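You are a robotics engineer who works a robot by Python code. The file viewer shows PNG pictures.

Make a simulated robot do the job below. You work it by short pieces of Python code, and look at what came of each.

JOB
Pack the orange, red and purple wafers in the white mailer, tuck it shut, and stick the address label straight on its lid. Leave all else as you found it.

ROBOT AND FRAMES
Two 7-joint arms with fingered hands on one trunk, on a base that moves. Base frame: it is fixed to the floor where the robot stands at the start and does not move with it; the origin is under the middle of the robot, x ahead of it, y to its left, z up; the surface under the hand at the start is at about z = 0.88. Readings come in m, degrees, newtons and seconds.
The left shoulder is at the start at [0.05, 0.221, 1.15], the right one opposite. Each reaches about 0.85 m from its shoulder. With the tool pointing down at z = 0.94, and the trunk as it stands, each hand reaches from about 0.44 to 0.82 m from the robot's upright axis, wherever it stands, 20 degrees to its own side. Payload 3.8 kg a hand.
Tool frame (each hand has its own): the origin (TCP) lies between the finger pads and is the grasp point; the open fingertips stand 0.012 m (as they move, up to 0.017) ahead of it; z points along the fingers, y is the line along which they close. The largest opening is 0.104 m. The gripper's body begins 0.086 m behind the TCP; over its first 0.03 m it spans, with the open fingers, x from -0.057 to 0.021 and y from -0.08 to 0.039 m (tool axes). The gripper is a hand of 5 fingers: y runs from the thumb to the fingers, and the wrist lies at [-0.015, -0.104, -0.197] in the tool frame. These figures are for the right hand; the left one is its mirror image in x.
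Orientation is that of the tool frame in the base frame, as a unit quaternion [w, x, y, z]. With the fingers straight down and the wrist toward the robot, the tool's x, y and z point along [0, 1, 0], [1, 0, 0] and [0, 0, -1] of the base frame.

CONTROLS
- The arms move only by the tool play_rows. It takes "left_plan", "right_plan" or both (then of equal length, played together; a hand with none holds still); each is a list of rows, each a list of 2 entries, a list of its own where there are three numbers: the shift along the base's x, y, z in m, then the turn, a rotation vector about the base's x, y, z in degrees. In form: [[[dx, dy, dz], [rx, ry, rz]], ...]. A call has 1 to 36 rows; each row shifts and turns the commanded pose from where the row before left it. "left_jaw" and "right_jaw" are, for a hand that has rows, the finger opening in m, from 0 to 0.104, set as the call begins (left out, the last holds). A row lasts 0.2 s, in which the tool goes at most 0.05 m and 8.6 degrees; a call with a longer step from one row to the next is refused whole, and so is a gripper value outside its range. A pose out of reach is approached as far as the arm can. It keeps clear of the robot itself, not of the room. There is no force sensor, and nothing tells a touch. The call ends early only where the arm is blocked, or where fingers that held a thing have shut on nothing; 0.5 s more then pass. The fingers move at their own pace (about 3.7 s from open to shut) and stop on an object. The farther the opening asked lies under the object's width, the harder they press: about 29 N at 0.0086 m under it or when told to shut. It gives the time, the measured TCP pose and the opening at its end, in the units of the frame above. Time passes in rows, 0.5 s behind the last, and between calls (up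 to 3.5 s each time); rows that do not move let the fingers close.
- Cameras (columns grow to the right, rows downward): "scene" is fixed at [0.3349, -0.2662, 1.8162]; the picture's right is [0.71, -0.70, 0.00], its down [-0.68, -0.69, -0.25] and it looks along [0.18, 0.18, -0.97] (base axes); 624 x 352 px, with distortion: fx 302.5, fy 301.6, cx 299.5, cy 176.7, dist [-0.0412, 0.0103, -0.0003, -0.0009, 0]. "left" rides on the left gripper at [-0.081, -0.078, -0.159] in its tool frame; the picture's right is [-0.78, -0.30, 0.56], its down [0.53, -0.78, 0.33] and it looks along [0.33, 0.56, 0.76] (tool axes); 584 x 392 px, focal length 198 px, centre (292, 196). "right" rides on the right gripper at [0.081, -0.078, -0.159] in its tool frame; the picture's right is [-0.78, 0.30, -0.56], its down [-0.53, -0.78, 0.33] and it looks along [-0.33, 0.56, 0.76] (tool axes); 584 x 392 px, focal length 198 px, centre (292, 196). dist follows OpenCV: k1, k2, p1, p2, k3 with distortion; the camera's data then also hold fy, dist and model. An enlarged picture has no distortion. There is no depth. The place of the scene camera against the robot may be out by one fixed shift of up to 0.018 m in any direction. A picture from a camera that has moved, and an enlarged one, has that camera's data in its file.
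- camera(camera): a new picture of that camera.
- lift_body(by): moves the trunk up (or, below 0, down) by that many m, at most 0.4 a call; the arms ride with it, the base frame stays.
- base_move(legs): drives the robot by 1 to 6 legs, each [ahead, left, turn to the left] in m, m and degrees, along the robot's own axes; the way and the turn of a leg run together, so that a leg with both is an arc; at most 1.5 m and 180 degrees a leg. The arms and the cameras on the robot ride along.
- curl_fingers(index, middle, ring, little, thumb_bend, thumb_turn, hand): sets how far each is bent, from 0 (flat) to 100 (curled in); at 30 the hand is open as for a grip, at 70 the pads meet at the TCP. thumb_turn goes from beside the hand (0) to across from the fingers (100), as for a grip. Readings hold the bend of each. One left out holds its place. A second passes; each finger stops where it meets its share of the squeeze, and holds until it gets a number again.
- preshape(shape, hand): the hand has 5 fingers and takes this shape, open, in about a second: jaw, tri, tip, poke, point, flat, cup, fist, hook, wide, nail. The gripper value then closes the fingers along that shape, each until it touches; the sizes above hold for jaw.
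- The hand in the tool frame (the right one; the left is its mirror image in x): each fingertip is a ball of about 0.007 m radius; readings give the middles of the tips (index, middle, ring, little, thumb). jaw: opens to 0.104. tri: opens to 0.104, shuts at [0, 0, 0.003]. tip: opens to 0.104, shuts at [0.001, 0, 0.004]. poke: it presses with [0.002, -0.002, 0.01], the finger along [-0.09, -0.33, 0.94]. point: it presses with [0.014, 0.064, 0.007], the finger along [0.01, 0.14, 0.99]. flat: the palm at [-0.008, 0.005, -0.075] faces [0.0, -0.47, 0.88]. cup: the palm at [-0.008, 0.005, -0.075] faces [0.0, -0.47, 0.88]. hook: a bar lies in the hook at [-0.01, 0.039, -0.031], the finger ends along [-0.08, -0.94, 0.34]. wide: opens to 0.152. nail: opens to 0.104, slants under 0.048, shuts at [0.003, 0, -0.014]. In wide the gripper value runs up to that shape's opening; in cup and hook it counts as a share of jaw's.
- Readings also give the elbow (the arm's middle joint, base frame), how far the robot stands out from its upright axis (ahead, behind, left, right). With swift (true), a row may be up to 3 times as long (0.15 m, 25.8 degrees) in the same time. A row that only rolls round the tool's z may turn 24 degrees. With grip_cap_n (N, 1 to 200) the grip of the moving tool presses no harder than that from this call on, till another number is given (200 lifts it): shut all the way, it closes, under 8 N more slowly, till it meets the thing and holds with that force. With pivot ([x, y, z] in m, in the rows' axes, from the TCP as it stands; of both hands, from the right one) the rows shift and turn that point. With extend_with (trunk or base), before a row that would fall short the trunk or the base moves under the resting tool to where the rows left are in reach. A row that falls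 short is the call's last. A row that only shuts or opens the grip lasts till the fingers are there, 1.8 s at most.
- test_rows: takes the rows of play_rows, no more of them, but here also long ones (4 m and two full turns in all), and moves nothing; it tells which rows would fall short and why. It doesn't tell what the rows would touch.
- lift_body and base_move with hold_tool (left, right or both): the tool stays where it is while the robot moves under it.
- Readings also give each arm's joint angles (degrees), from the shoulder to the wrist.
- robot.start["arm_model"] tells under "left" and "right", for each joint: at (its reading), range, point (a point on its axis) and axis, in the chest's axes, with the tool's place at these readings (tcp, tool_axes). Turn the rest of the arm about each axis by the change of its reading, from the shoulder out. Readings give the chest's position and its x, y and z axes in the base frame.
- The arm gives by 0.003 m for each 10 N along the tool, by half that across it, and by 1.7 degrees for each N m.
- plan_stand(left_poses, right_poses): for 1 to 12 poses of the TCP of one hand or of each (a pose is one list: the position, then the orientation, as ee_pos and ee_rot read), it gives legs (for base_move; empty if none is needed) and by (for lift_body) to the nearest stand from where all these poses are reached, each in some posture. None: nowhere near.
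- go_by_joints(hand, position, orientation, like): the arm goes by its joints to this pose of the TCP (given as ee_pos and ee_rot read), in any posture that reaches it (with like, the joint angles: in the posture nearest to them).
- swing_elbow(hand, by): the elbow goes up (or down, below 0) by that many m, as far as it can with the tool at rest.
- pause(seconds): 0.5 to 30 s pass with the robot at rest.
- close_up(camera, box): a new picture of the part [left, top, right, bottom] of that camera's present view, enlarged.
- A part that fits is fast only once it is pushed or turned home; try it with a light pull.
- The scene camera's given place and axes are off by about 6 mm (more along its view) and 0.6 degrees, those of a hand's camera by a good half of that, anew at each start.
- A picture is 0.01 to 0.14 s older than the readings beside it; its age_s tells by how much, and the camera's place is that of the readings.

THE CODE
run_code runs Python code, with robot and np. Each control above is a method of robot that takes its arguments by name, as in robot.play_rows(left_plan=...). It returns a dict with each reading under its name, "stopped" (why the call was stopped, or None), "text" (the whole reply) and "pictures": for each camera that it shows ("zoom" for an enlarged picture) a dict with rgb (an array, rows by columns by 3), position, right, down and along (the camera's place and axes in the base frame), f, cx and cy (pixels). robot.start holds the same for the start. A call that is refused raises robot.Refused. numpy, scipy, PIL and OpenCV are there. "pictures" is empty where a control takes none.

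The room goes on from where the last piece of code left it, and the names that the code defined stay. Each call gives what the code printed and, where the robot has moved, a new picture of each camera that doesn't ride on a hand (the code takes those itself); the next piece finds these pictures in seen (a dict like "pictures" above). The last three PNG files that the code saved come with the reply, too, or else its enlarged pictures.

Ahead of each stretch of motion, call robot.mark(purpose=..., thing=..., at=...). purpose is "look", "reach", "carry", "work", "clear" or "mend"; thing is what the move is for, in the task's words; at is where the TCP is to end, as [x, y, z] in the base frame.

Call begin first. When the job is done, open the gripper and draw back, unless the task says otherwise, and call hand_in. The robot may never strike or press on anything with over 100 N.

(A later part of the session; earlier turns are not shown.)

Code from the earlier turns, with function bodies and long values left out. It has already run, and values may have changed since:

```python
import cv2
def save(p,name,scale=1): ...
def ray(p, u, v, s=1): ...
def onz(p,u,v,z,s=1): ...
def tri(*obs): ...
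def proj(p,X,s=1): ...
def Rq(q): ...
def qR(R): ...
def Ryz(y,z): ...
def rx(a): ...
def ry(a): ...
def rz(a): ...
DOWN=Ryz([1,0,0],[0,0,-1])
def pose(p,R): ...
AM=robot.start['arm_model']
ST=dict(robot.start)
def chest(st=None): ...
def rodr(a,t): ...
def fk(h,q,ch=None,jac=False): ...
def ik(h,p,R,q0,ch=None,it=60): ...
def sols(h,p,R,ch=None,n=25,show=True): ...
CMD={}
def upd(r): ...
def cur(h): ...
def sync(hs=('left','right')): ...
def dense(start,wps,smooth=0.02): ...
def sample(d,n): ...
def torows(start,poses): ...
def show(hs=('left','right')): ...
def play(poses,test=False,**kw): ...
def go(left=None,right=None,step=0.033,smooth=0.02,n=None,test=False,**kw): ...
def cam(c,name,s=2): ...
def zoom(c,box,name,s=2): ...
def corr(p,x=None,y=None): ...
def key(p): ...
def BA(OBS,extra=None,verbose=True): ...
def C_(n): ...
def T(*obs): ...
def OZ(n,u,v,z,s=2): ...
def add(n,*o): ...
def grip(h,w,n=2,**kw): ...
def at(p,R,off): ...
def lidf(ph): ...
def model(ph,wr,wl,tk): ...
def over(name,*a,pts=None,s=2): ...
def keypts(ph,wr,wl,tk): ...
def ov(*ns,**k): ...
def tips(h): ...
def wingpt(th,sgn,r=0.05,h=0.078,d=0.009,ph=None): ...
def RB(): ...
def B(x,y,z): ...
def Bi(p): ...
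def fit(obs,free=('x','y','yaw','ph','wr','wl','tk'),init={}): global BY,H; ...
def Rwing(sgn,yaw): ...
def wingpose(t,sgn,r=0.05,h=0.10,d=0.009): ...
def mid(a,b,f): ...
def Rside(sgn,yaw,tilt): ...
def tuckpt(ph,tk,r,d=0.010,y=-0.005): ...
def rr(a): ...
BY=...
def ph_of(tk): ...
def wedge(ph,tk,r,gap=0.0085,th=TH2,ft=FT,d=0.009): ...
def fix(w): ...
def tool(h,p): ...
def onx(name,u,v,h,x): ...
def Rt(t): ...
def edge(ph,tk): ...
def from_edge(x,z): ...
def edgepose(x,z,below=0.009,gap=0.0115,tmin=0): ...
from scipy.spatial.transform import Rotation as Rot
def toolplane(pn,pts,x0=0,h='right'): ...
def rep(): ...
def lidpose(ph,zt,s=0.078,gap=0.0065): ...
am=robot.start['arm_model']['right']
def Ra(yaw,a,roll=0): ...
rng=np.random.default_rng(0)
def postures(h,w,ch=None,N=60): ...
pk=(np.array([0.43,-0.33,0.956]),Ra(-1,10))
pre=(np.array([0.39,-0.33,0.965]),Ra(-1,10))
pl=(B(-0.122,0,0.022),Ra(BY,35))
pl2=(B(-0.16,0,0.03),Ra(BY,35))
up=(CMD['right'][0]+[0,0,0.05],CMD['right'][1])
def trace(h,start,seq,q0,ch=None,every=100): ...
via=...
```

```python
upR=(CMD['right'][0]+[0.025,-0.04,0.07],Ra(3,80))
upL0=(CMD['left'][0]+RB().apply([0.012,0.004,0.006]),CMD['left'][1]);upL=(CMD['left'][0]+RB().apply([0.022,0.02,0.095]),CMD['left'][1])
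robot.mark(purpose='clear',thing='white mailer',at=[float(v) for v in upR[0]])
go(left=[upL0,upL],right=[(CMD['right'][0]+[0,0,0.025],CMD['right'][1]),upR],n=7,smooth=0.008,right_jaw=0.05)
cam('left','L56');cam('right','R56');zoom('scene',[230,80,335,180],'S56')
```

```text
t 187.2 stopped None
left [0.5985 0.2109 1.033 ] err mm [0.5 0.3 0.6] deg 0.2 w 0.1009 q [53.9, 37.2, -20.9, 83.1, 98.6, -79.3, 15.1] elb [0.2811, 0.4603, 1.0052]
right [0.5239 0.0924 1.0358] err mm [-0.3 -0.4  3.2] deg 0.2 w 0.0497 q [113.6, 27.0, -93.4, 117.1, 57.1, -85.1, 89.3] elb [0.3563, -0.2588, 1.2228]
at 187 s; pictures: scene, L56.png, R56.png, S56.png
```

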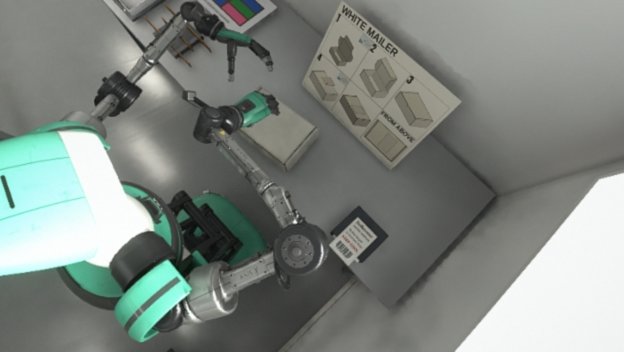

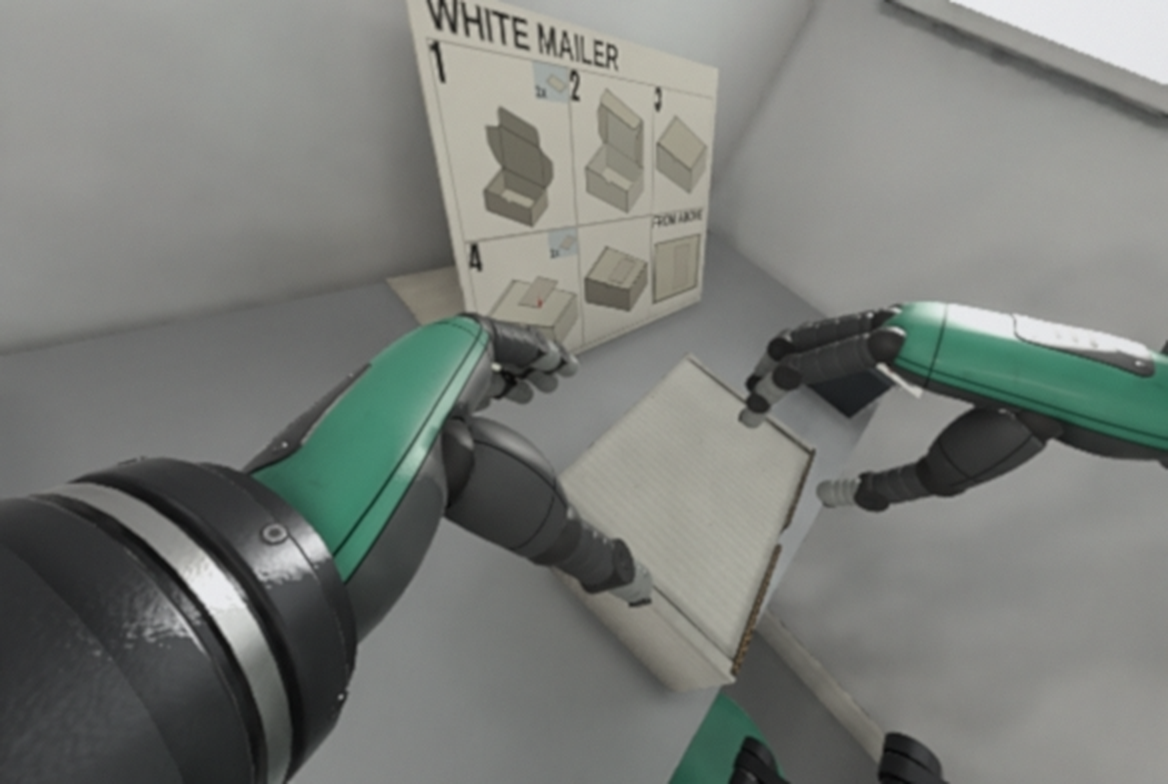

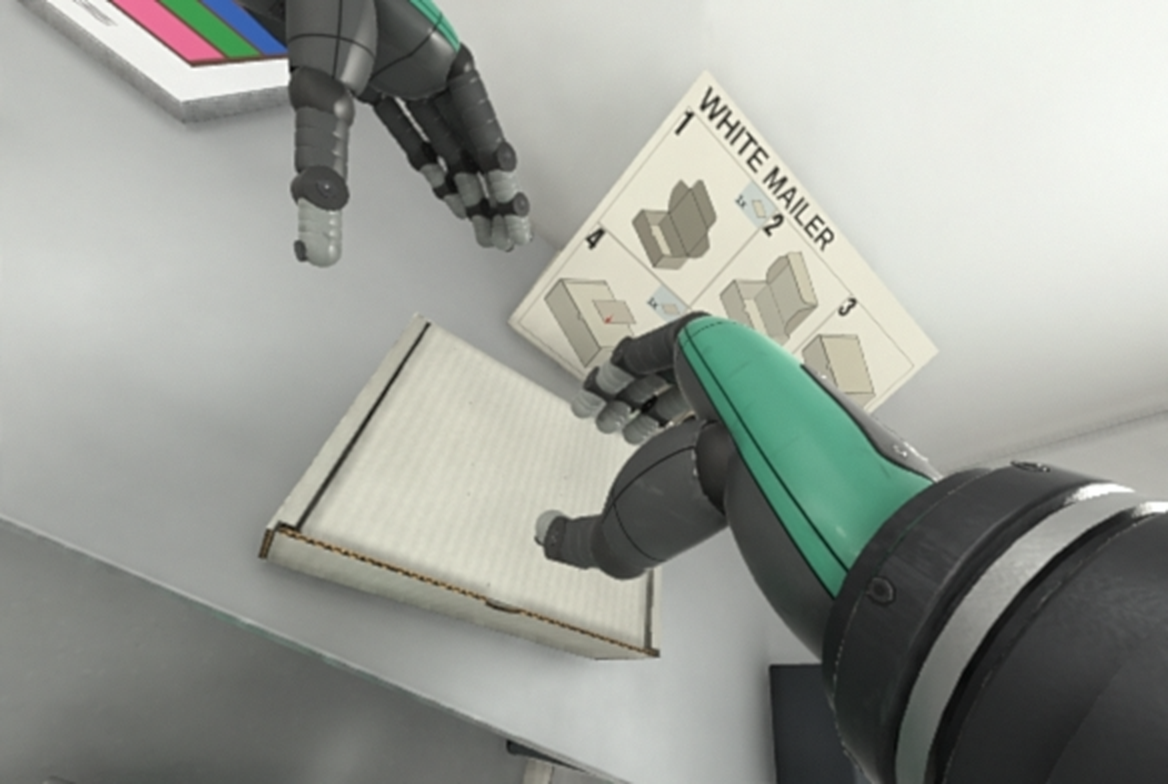

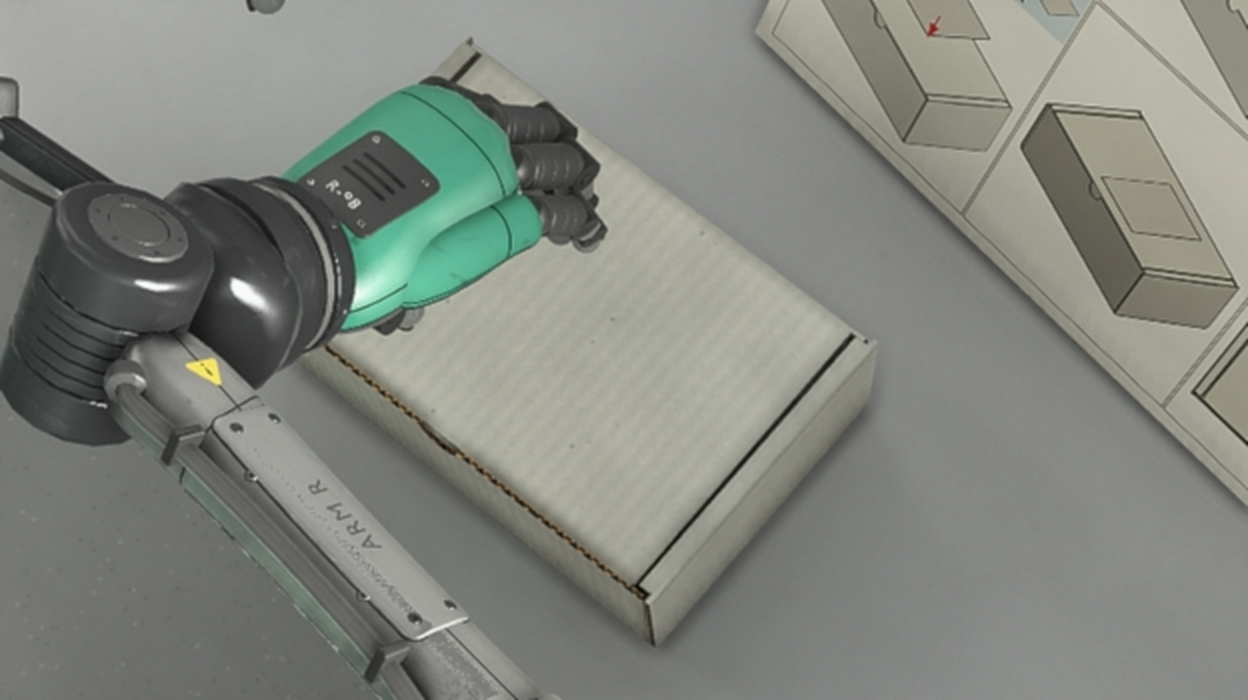

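```python
fit([('FLt','R56',268,527),('FLb','R56',259,556),('BLt','R56',418,313),('FRt','R56',660,657),('FRb','R56',597,659),('FLt','L56',736,681),('BRt','L56',690,353),('FRt','L56',815,451),('BRt','S56',877,342),('FRb','S56',655,647),('FRt','S56',648,602),('BLt','S56',469,38)],free=('x','y','yaw'))
zoom('scene',[355,112,415,166],'Scard')
robot.mark(purpose='reach',thing='address label',at=[0.43,-0.334,0.956])
r=upd(robot.base_move(legs=[[-0.17,0,0]]));print(r['stopped'],ST['robot x, y, heading']);sync();show()
```

```text
{'x': 628.3, 'y': 86.1, 'z': 956.0, 'roll': 0.0, 'pitch': 0.0, 'yaw': 6.6, 'ph': 90.0, 'wr': 88.0, 'wl': 88.0, 'tk': 90.0} [2.1 2.1 1.3 0.4 3.2 2.5 2.6 0.2 1.1 0.8 0.7 0.6]
None [-0.1317, 0.0711, -0.2]
left [0.4271 0.2115 1.032 ] err mm [0. 0. 0.] deg 0.0 w 0.1009 q [53.9, 37.2, -20.9, 83.1, 98.6, -79.2, 15.1] elb [0.1096, 0.4621, 1.0044]
right [0.3529 0.0928 1.034 ] err mm [0. 0. 0.] deg 0.0 w 0.0501 q [113.6, 27.0, -93.4, 117.0, 57.1, -85.1, 89.3] elb [0.1814, -0.2568, 1.2213]
at 189 s; pictures: scene, Scard.png
```

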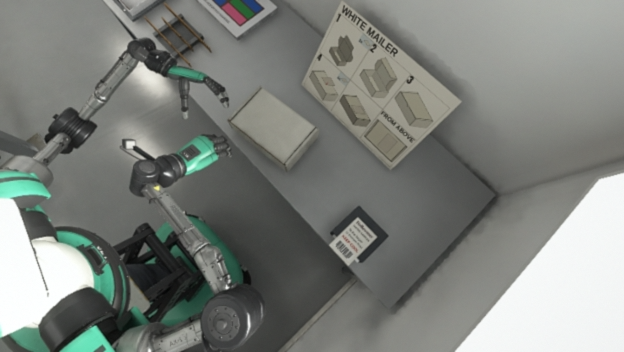

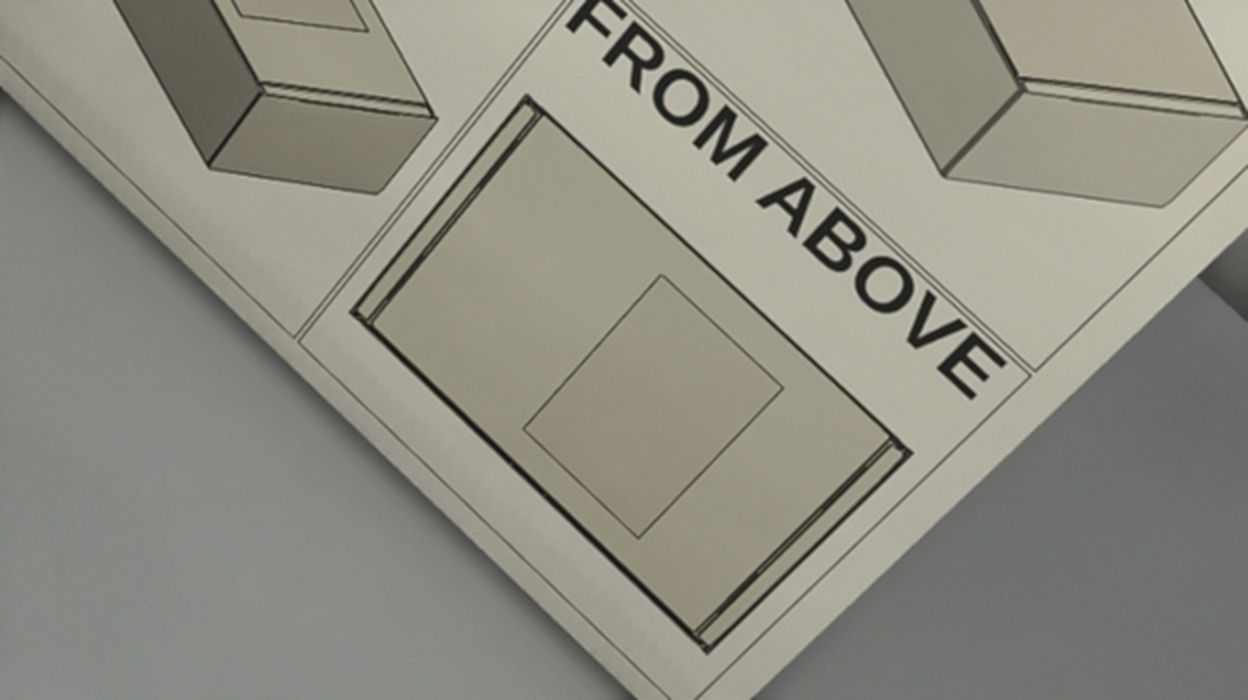

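```python
Hm=cv2.getPerspectiveTransform(np.float32([(527,95),(912,453),(707,653),(351,313)]),np.float32([(0,.119),(0,-.119),(-.154,-.119),(-.154,.119)]))
LC=cv2.perspectiveTransform(np.float32([[(661,275),(784,387),(638,538),(523,429)]]),Hm)[0];print(LC,LC.mean(0))
eR=np.zeros(3)
via=(np.array([0.42,-0.12,1.015]),Ra(0,52))
pre=(np.array([0.388,-0.333,0.961]),Ra(-1,10))
trace('right',CMD['right'],[via,pre],ST['right_joint angles'],every=100)
robot.mark(purpose='reach',thing='address label',at=[0.43,-0.334,0.956])
r=go(right=[via,pre],smooth=0.04)
if r: cam('left','L57');cam('right','R57');zoom('scene',[300,200,400,290],'S57')
```

```text
[[-0.0209  0.018 ]
 [-0.0199 -0.0577]
 [-0.1336 -0.0575]
 [-0.1338  0.0182]] [-0.0771 -0.0197]
[0.35 0.09 1.03] [114.  27. -94. 117.  57. -85.  89.] 0.0 [ 0.18 -0.26  1.22]
[0.38 0.02 1.03] [113.  41. -99. 127.  43. -80.  90.] 0.0 [ 0.15 -0.32  1.21]
[ 0.4  -0.05  1.02] [ 111.   56. -104.  133.   27.  -73.   90.] 0.0 [ 0.1  -0.38  1.19]
[ 0.42 -0.12  1.01] [ 107.   70. -109.  134.    7.  -63.   93.] 0.0001 [ 0.05 -0.41  1.16]
[ 0.41 -0.19  1.  ] [  99.   83. -114.  134.  -27.  -55.  110.] 0.0002 [-0.02 -0.44  1.14]
[ 0.4  -0.26  0.98] [  92.   89. -120.  125.  -63.  -58.  136.] 0.0002 [-0.05 -0.44  1.13]
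[ 0.39 -0.33  0.96] [  87.   86. -125.  109.  -80.  -75.  156.] 0.0001 [-0.04 -0.44  1.12]
t 192.9 stopped None
right [ 0.3871 -0.3331  0.9619] err mm [-0.9 -0.1  0.9] deg 0.3 w 0.0501 q [79.5, 85.9, -117.8, 108.3, -81.3, -75.7, 157.0] elb [-0.0419, -0.4401, 1.1218]
at 193 s; pictures: scene, L57.png, R57.png, S57.png
```

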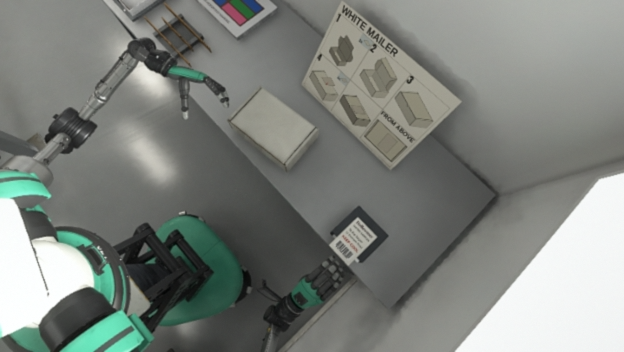

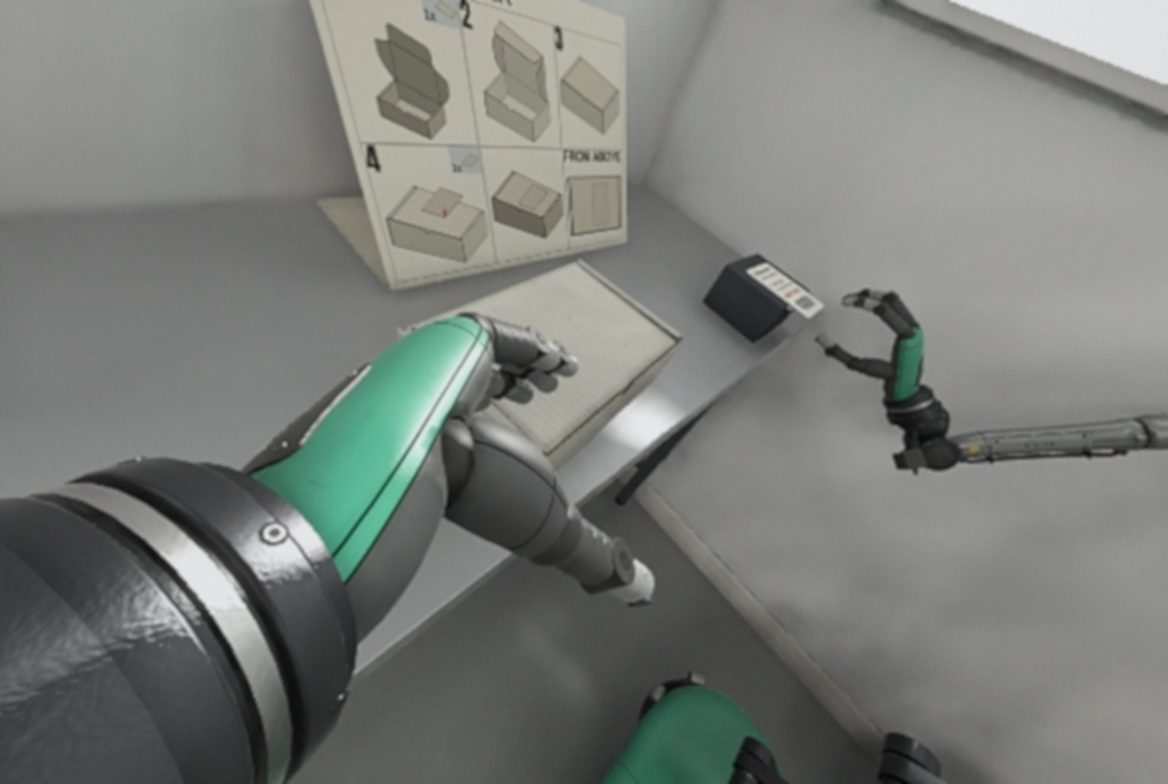

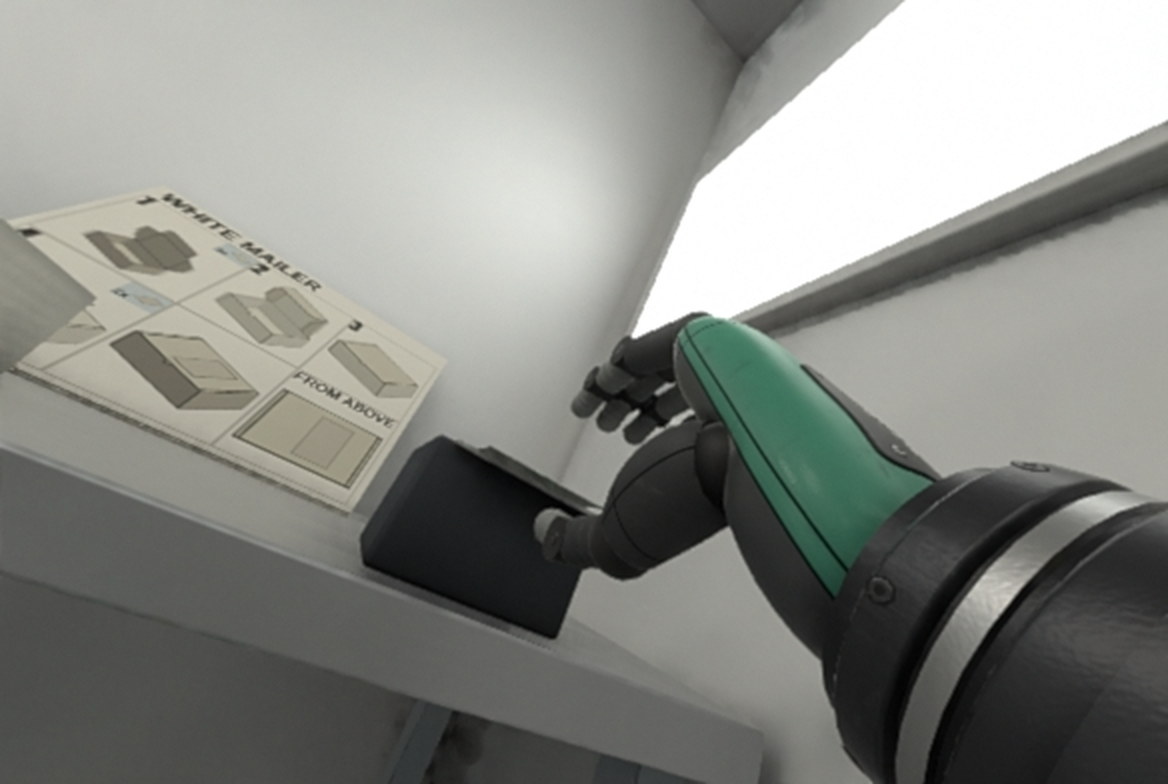

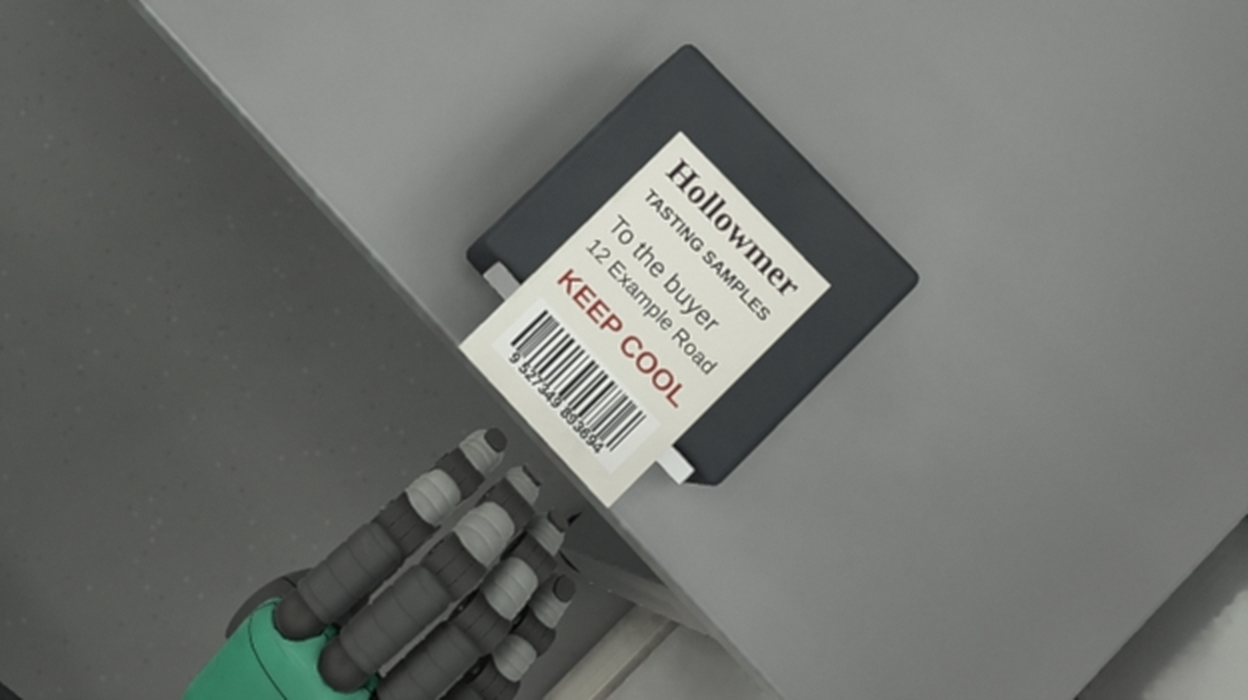

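```python
zoom('right',[205,190,325,290],'Rz57');zoom('left',[345,118,445,185],'Lz57')
```

```text
at 193 s; pictures: Rz57.png, Lz57.png
```

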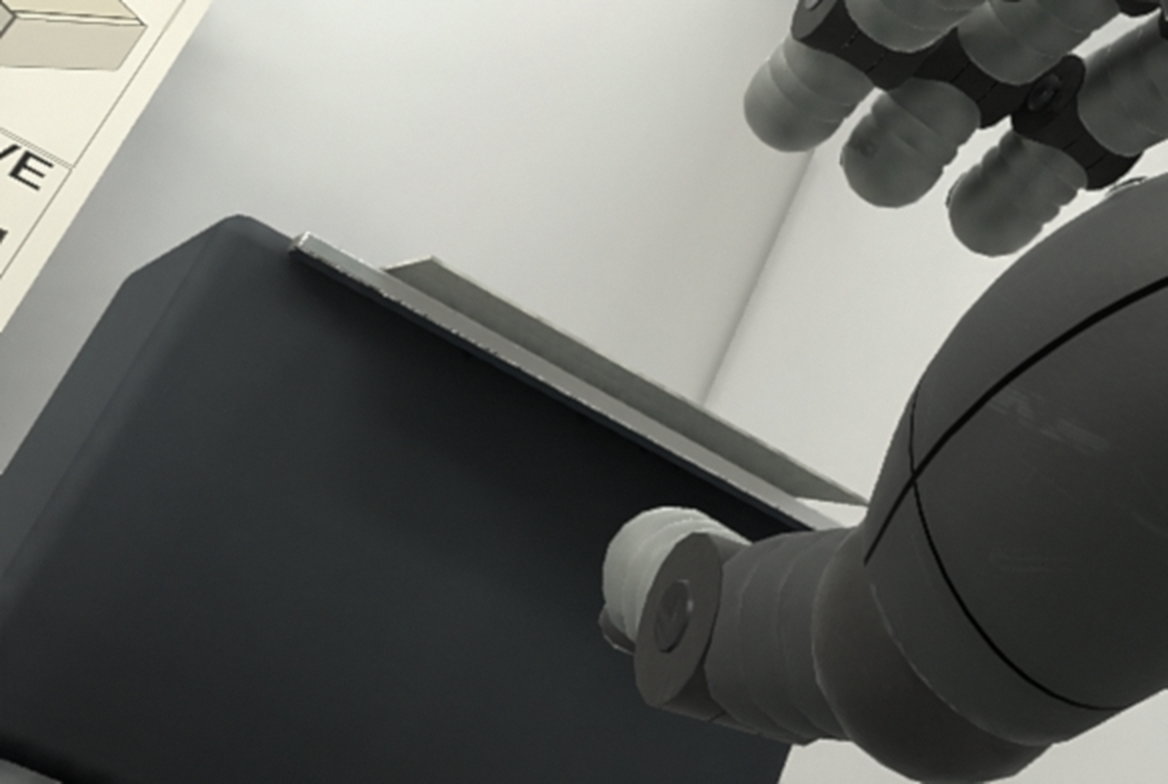

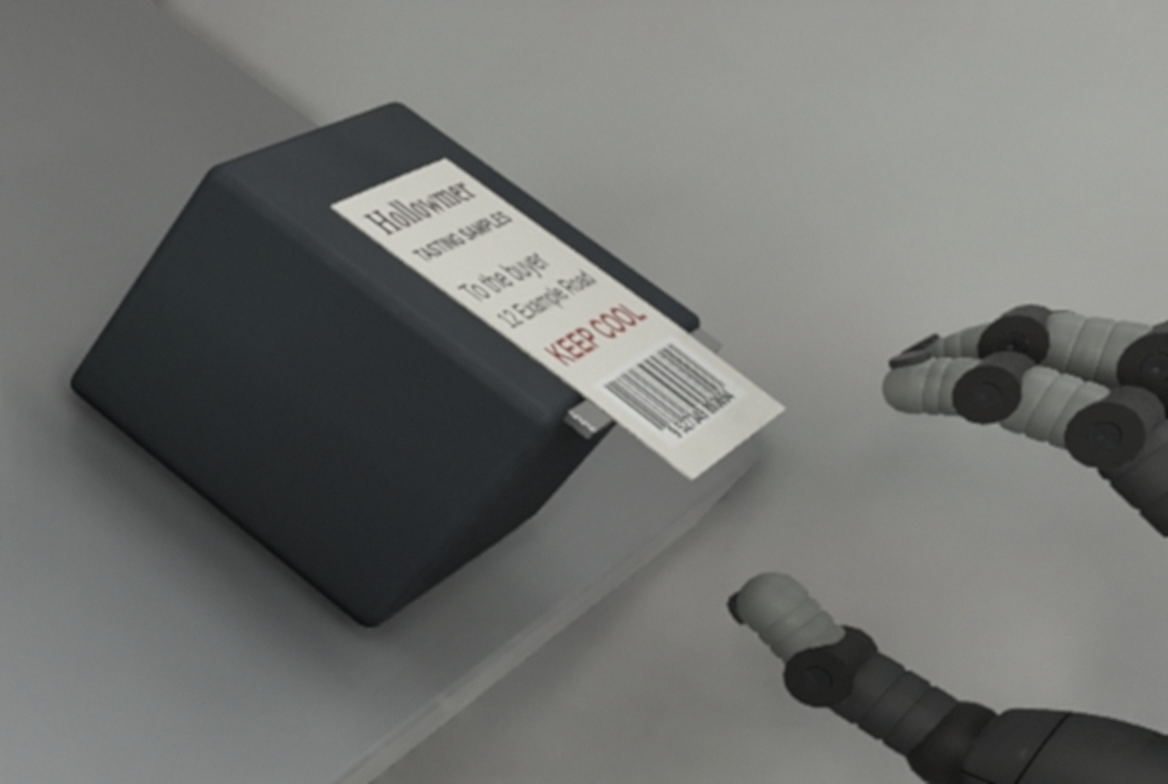

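```python
print('BL',T(('S57',459,347),('Rz57',432,257)),T(('S57',459,347),('Lz57',693,479)),T(('Rz57',432,257),('Lz57',693,479)))
print('BR',T(('S57',609,507),('Rz57',872,506)),T(('S57',609,507),('Lz57',786,408)))
print('TL',T(('S57',680,131),('Lz57',330,207)),'TR',T(('S57',831,286),('Lz57',446,158)))
print('bar L',T(('S57',483,275),('Rz57',306,233)),T(('S57',483,275),('Lz57',590,433)),T(('S57',505,300),('Rz57',380,269)))
print(tips('right'))
print('index',T(('S57',489,443),('Rz57',793,102)),T(('Lz57',908,387),('Rz57',793,102)))
print('thumb',T(('Lz57',768,600),('Rz57',665,568)))
print(proj(C_('Rz57'),tips('right'),2),proj(C_('S57'),tips('right'),2),proj(C_('Lz57'),tips('right'),2))
```

```text
BL (array([ 0.4174, -0.2983,  0.9552]), array([0.0004, 0.0004])) (array([ 0.4171, -0.2987,  0.9569]), array([0., 0.])) (array([ 0.4174, -0.2983,  0.9561]), array([0.001, 0.001]))
BR (array([ 0.4166, -0.3739,  0.9553]), array([0.0006, 0.0006])) (array([ 0.4159, -0.3742,  0.9571]), array([0.0002, 0.0002]))
TL (array([ 0.5307, -0.3004,  0.9573]), array([0., 0.])) TR (array([ 0.5292, -0.3765,  0.9578]), array([0.0001, 0.0001]))
bar L (array([ 0.4418, -0.2866,  0.9547]), array([0.0003, 0.0003])) (array([ 0.4417, -0.2868,  0.9557]), array([0.0001, 0.0001])) (array([ 0.4411, -0.2982,  0.9553]), array([0.0004, 0.0004]))
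[[ 0.396  -0.3279  0.991 ]
 [ 0.3973 -0.345   0.9942]
 [ 0.3915 -0.3606  0.9937]
 [ 0.3802 -0.3765  0.9987]
 [ 0.3846 -0.3331  0.9284]]
index (array([ 0.3985, -0.327 ,  0.9937]), array([0.0002, 0.0002])) (array([ 0.3967, -0.3265,  0.9929]), array([0., 0.]))
thumb (array([ 0.3845, -0.3309,  0.931 ]), array([0.0006, 0.0006]))
[[ 798.1352  118.8746]
 [ 896.2756  164.3121]
 [1000.8219  218.1138]
 [1145.4593  235.6689]
 [ 674.5191  593.9199]] [[485.3458 450.6556]
 [524.8865 485.9537]
 [545.6923 532.8105]
 [558.443  594.0201]
 [456.2734 482.2622]] [[ 905.8994  393.4732]
 [ 929.2891  363.7149]
 [ 963.3572  365.1349]
 [1033.9281  361.7492]
 [ 760.8869  605.6096]]
at 193 s; pictures: none, as the robot has not moved
```

```python
pk=(np.array([0.4262+0.0008,-0.3365,0.9543-0.0008]),Ra(-1,9))
robot.mark(purpose='reach',thing='address label',at=[float(v) for v in pk[0]])
r=upd(robot.preshape(shape='tri',hand='right'));print(ST['right_fingertips'])
go(right=[pk],n=7,right_jaw=0.022,grip_cap_n=10)
print(ST['right_fingertips'],tips('right'))
zoom('right',[225,170,375,290],'Rz58');zoom('left',[345,118,445,185],'Lz58');zoom('scene',[300,200,400,290],'S58')
```

```text
[[0.0083, 0.0584, 0.0033], [-0.0087, 0.0587, 0.004], [-0.0249, -0.0068, -0.0523], [-0.0363, -0.0089, -0.0585], [0.0, -0.0572, 0.0018]]
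t 196.3 stopped None
right [ 0.4261 -0.3384  0.9557] err mm [-0.9 -1.9  2.2] deg 0.4 w 0.0224 q [78.9, 79.0, -115.7, 100.0, -78.6, -75.3, 159.0] elb [-0.0086, -0.4325, 1.1107]
[[0.0096, 0.0178, 0.0033], [-0.0092, 0.0173, 0.0044], [-0.0247, -0.0071, -0.0553], [-0.0355, -0.0076, -0.0618], [0.0, -0.0189, 0.003]] [[ 0.4323 -0.3289  0.9728]
 [ 0.4331 -0.3477  0.972 ]
 [ 0.3701 -0.3625  0.9574]
 [ 0.3635 -0.3732  0.9578]
 [ 0.4261 -0.3383  0.9366]]
at 196 s; pictures: scene, Rz58.png, Lz58.png, S58.png
```

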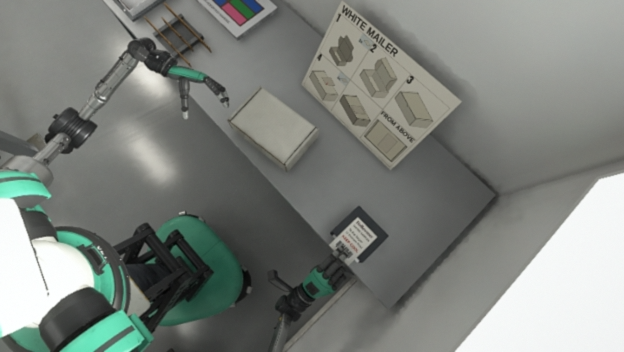

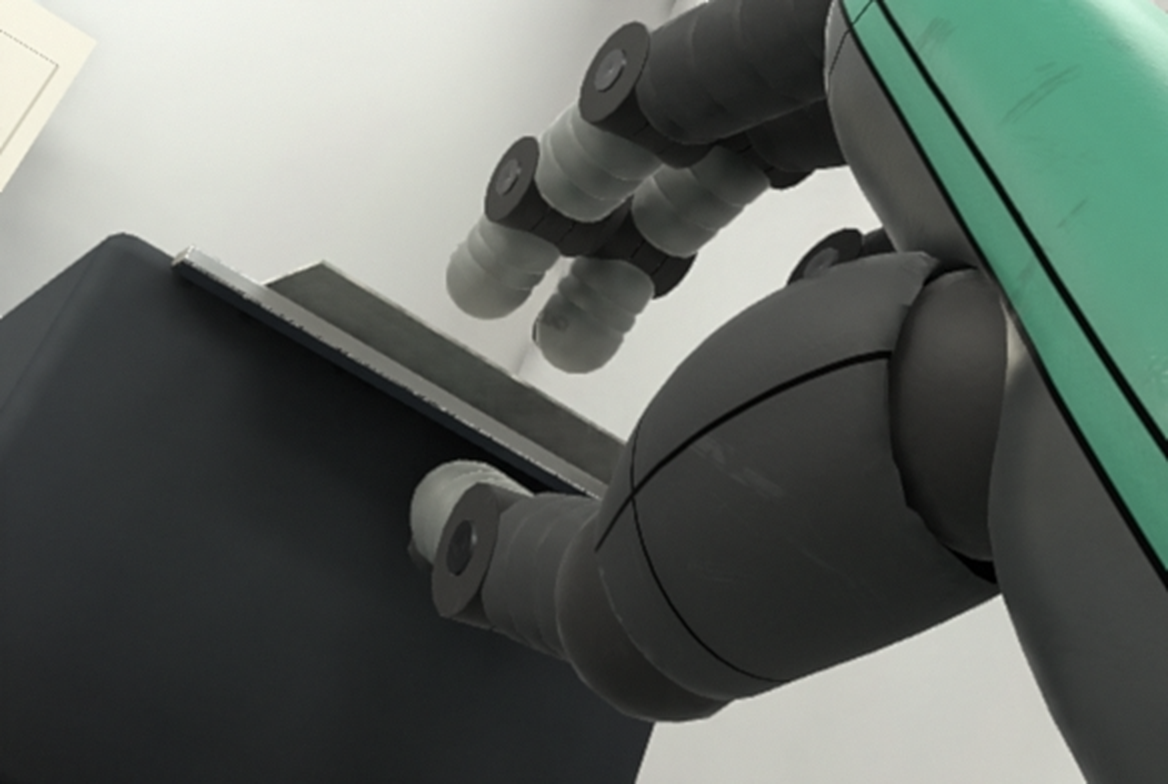

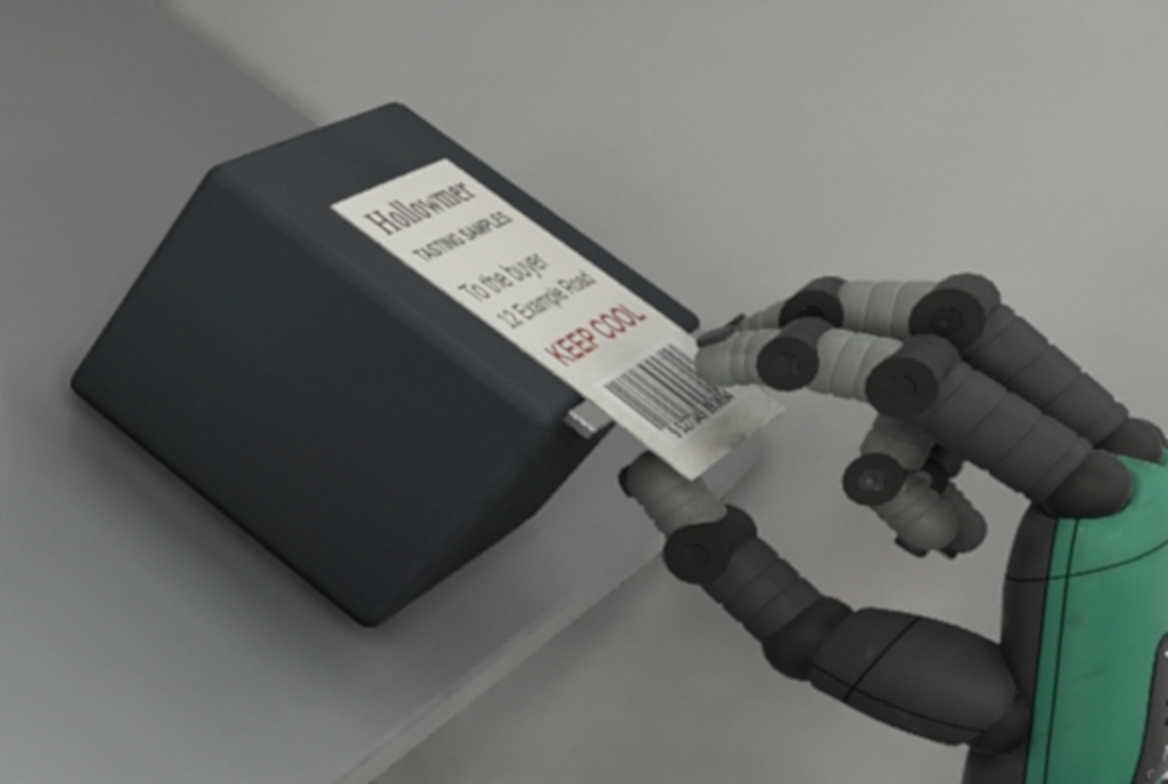

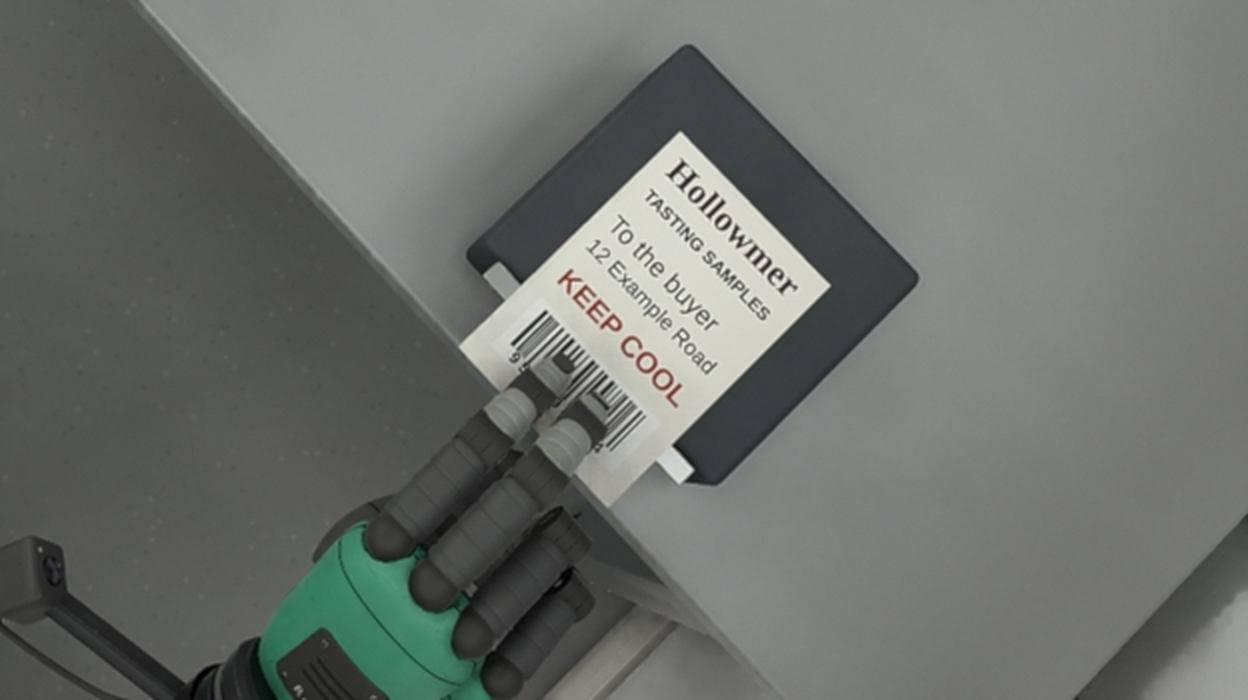

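```python
grip('right',0.0,2,grip_cap_n=10)
print(tips('right'))
zoom('right',[225,170,375,290],'Rz59');zoom('left',[345,118,445,185],'Lz59');zoom('scene',[300,200,400,290],'S59')
```

```text
t 198.0 None [[0.0091, 0.0041, 0.0043], [-0.0074, 0.0036, 0.0039], [-0.0249, -0.0074, -0.0579], [-0.0356, -0.0074, -0.0636], [-0.0003, -0.0084, 0.0028]] [68.0, 71.0, 97.0, 98.0, 70.0, 100.0]
right [ 0.4273 -0.3367  0.9566] err mm [ 0.3 -0.2  3.1] deg 0.4 w 0.0001 q [79.0, 79.1, -115.7, 100.1, -78.6, -75.3, 159.0] elb [-0.0086, -0.4325, 1.1107]
[[ 0.4323 -0.3277  0.96  ]
 [ 0.4316 -0.3442  0.9595]
 [ 0.3686 -0.3608  0.9581]
 [ 0.3628 -0.3714  0.9589]
 [ 0.4288 -0.337   0.9479]]
at 198 s; pictures: scene, Rz59.png, Lz59.png, S59.png
```

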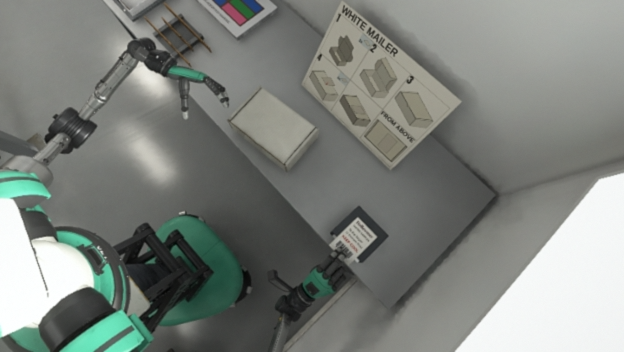

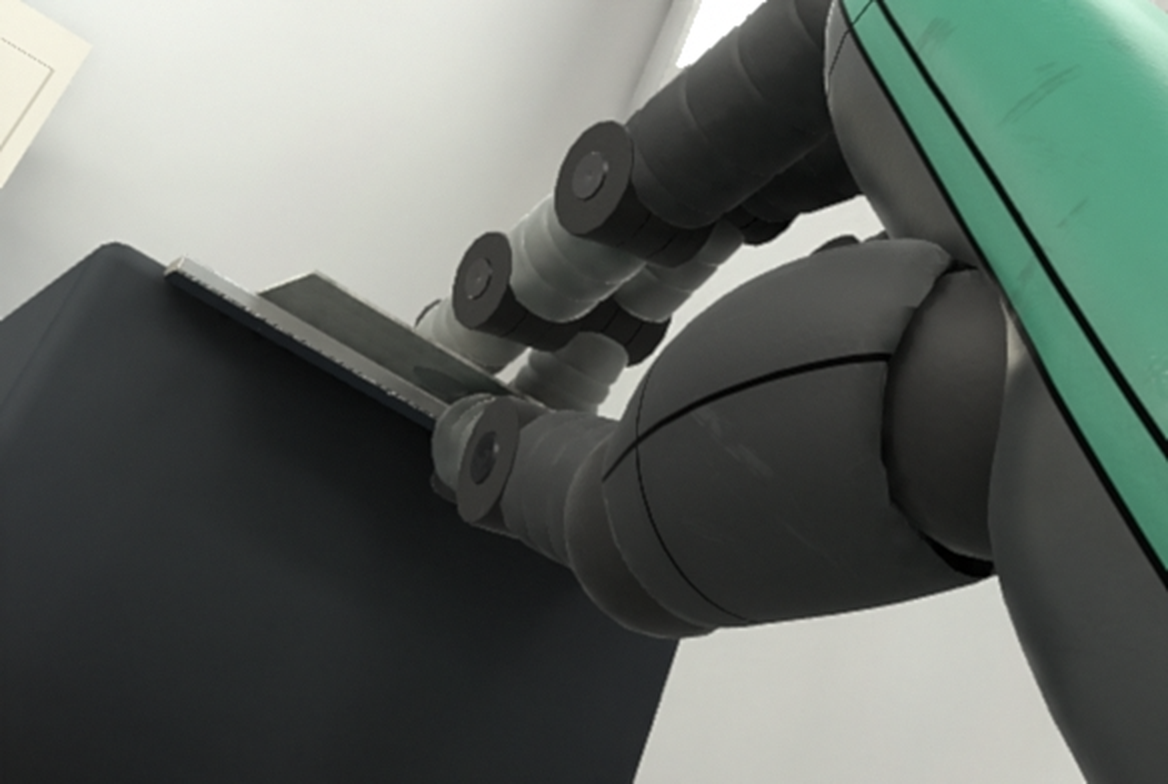

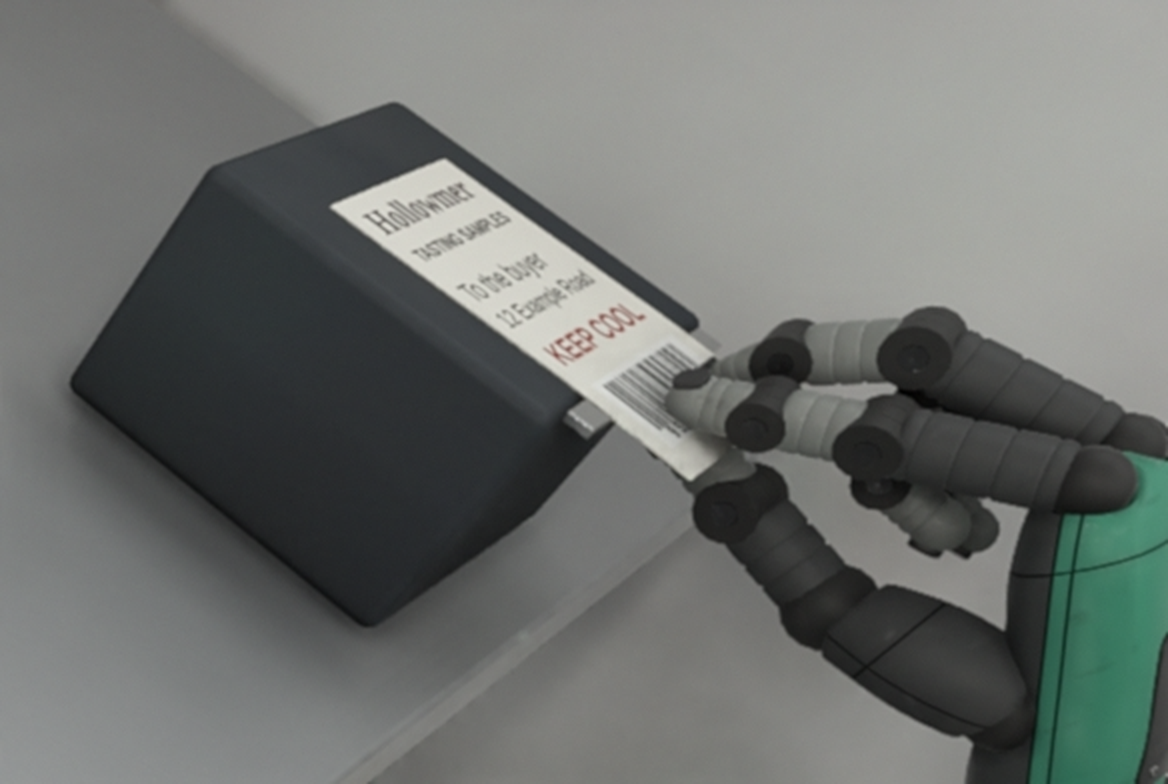

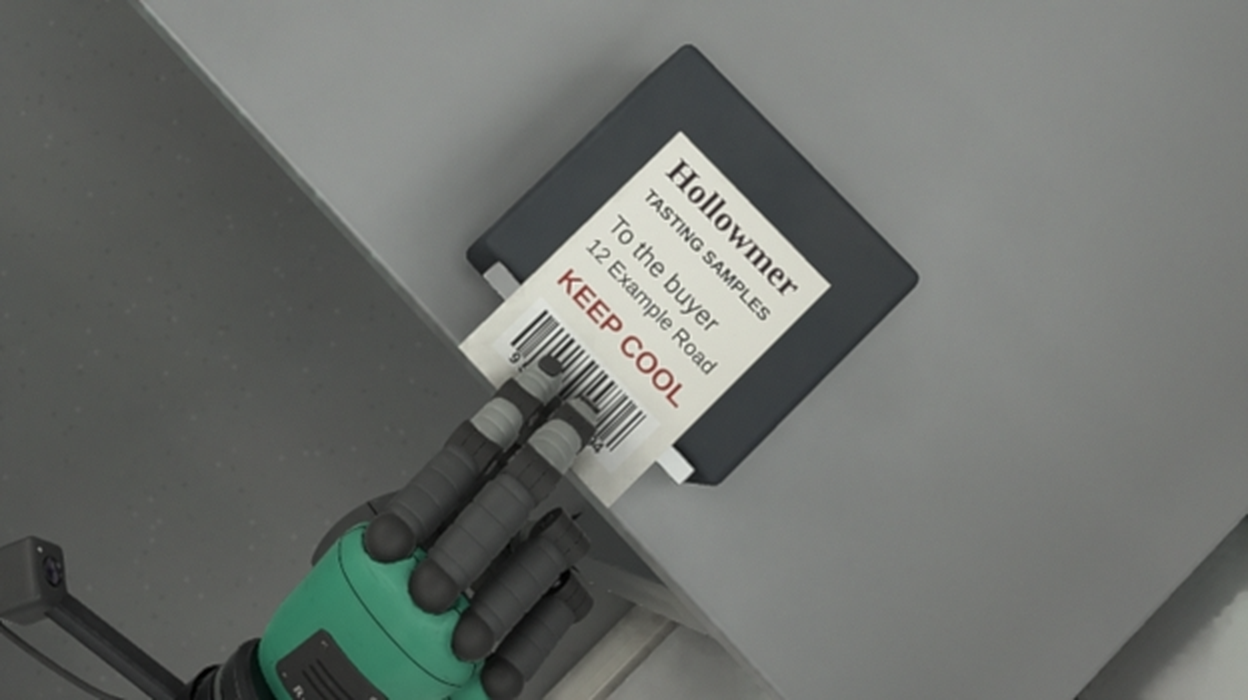

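```python
p0=CMD['right'][0].copy()
w1=(p0+[-0.002,0,0.012],CMD['right'][1]);w2=(p0+[-0.006,0.0,0.045],CMD['right'][1])
robot.mark(purpose='carry',thing='address label',at=[float(v) for v in B(-0.123,-0.02,0.022)])
go(right=[w1,w2],n=8,smooth=0.005)
print(ST['right_fingertips'])
zoom('right',[225,170,375,290],'Rz60');zoom('left',[345,110,455,185],'Lz60');zoom('scene',[300,200,400,290],'S60')
```

```text
t 199.9 stopped None
right [ 0.4216 -0.3364  1.0005] err mm [0.6 0.1 2. ] deg 0.3 w 0.0001 q [81.9, 85.9, -112.1, 107.5, -78.7, -68.6, 156.5] elb [-0.0398, -0.4388, 1.1276]
[[0.0081, 0.0014, 0.0029], [-0.0074, 0.0036, 0.0039], [-0.0257, -0.0042, -0.0642], [-0.0368, -0.0054, -0.0699], [-0.0013, -0.0083, 0.0038]]
at 200 s; pictures: scene, Rz60.png, Lz60.png, S60.png
```

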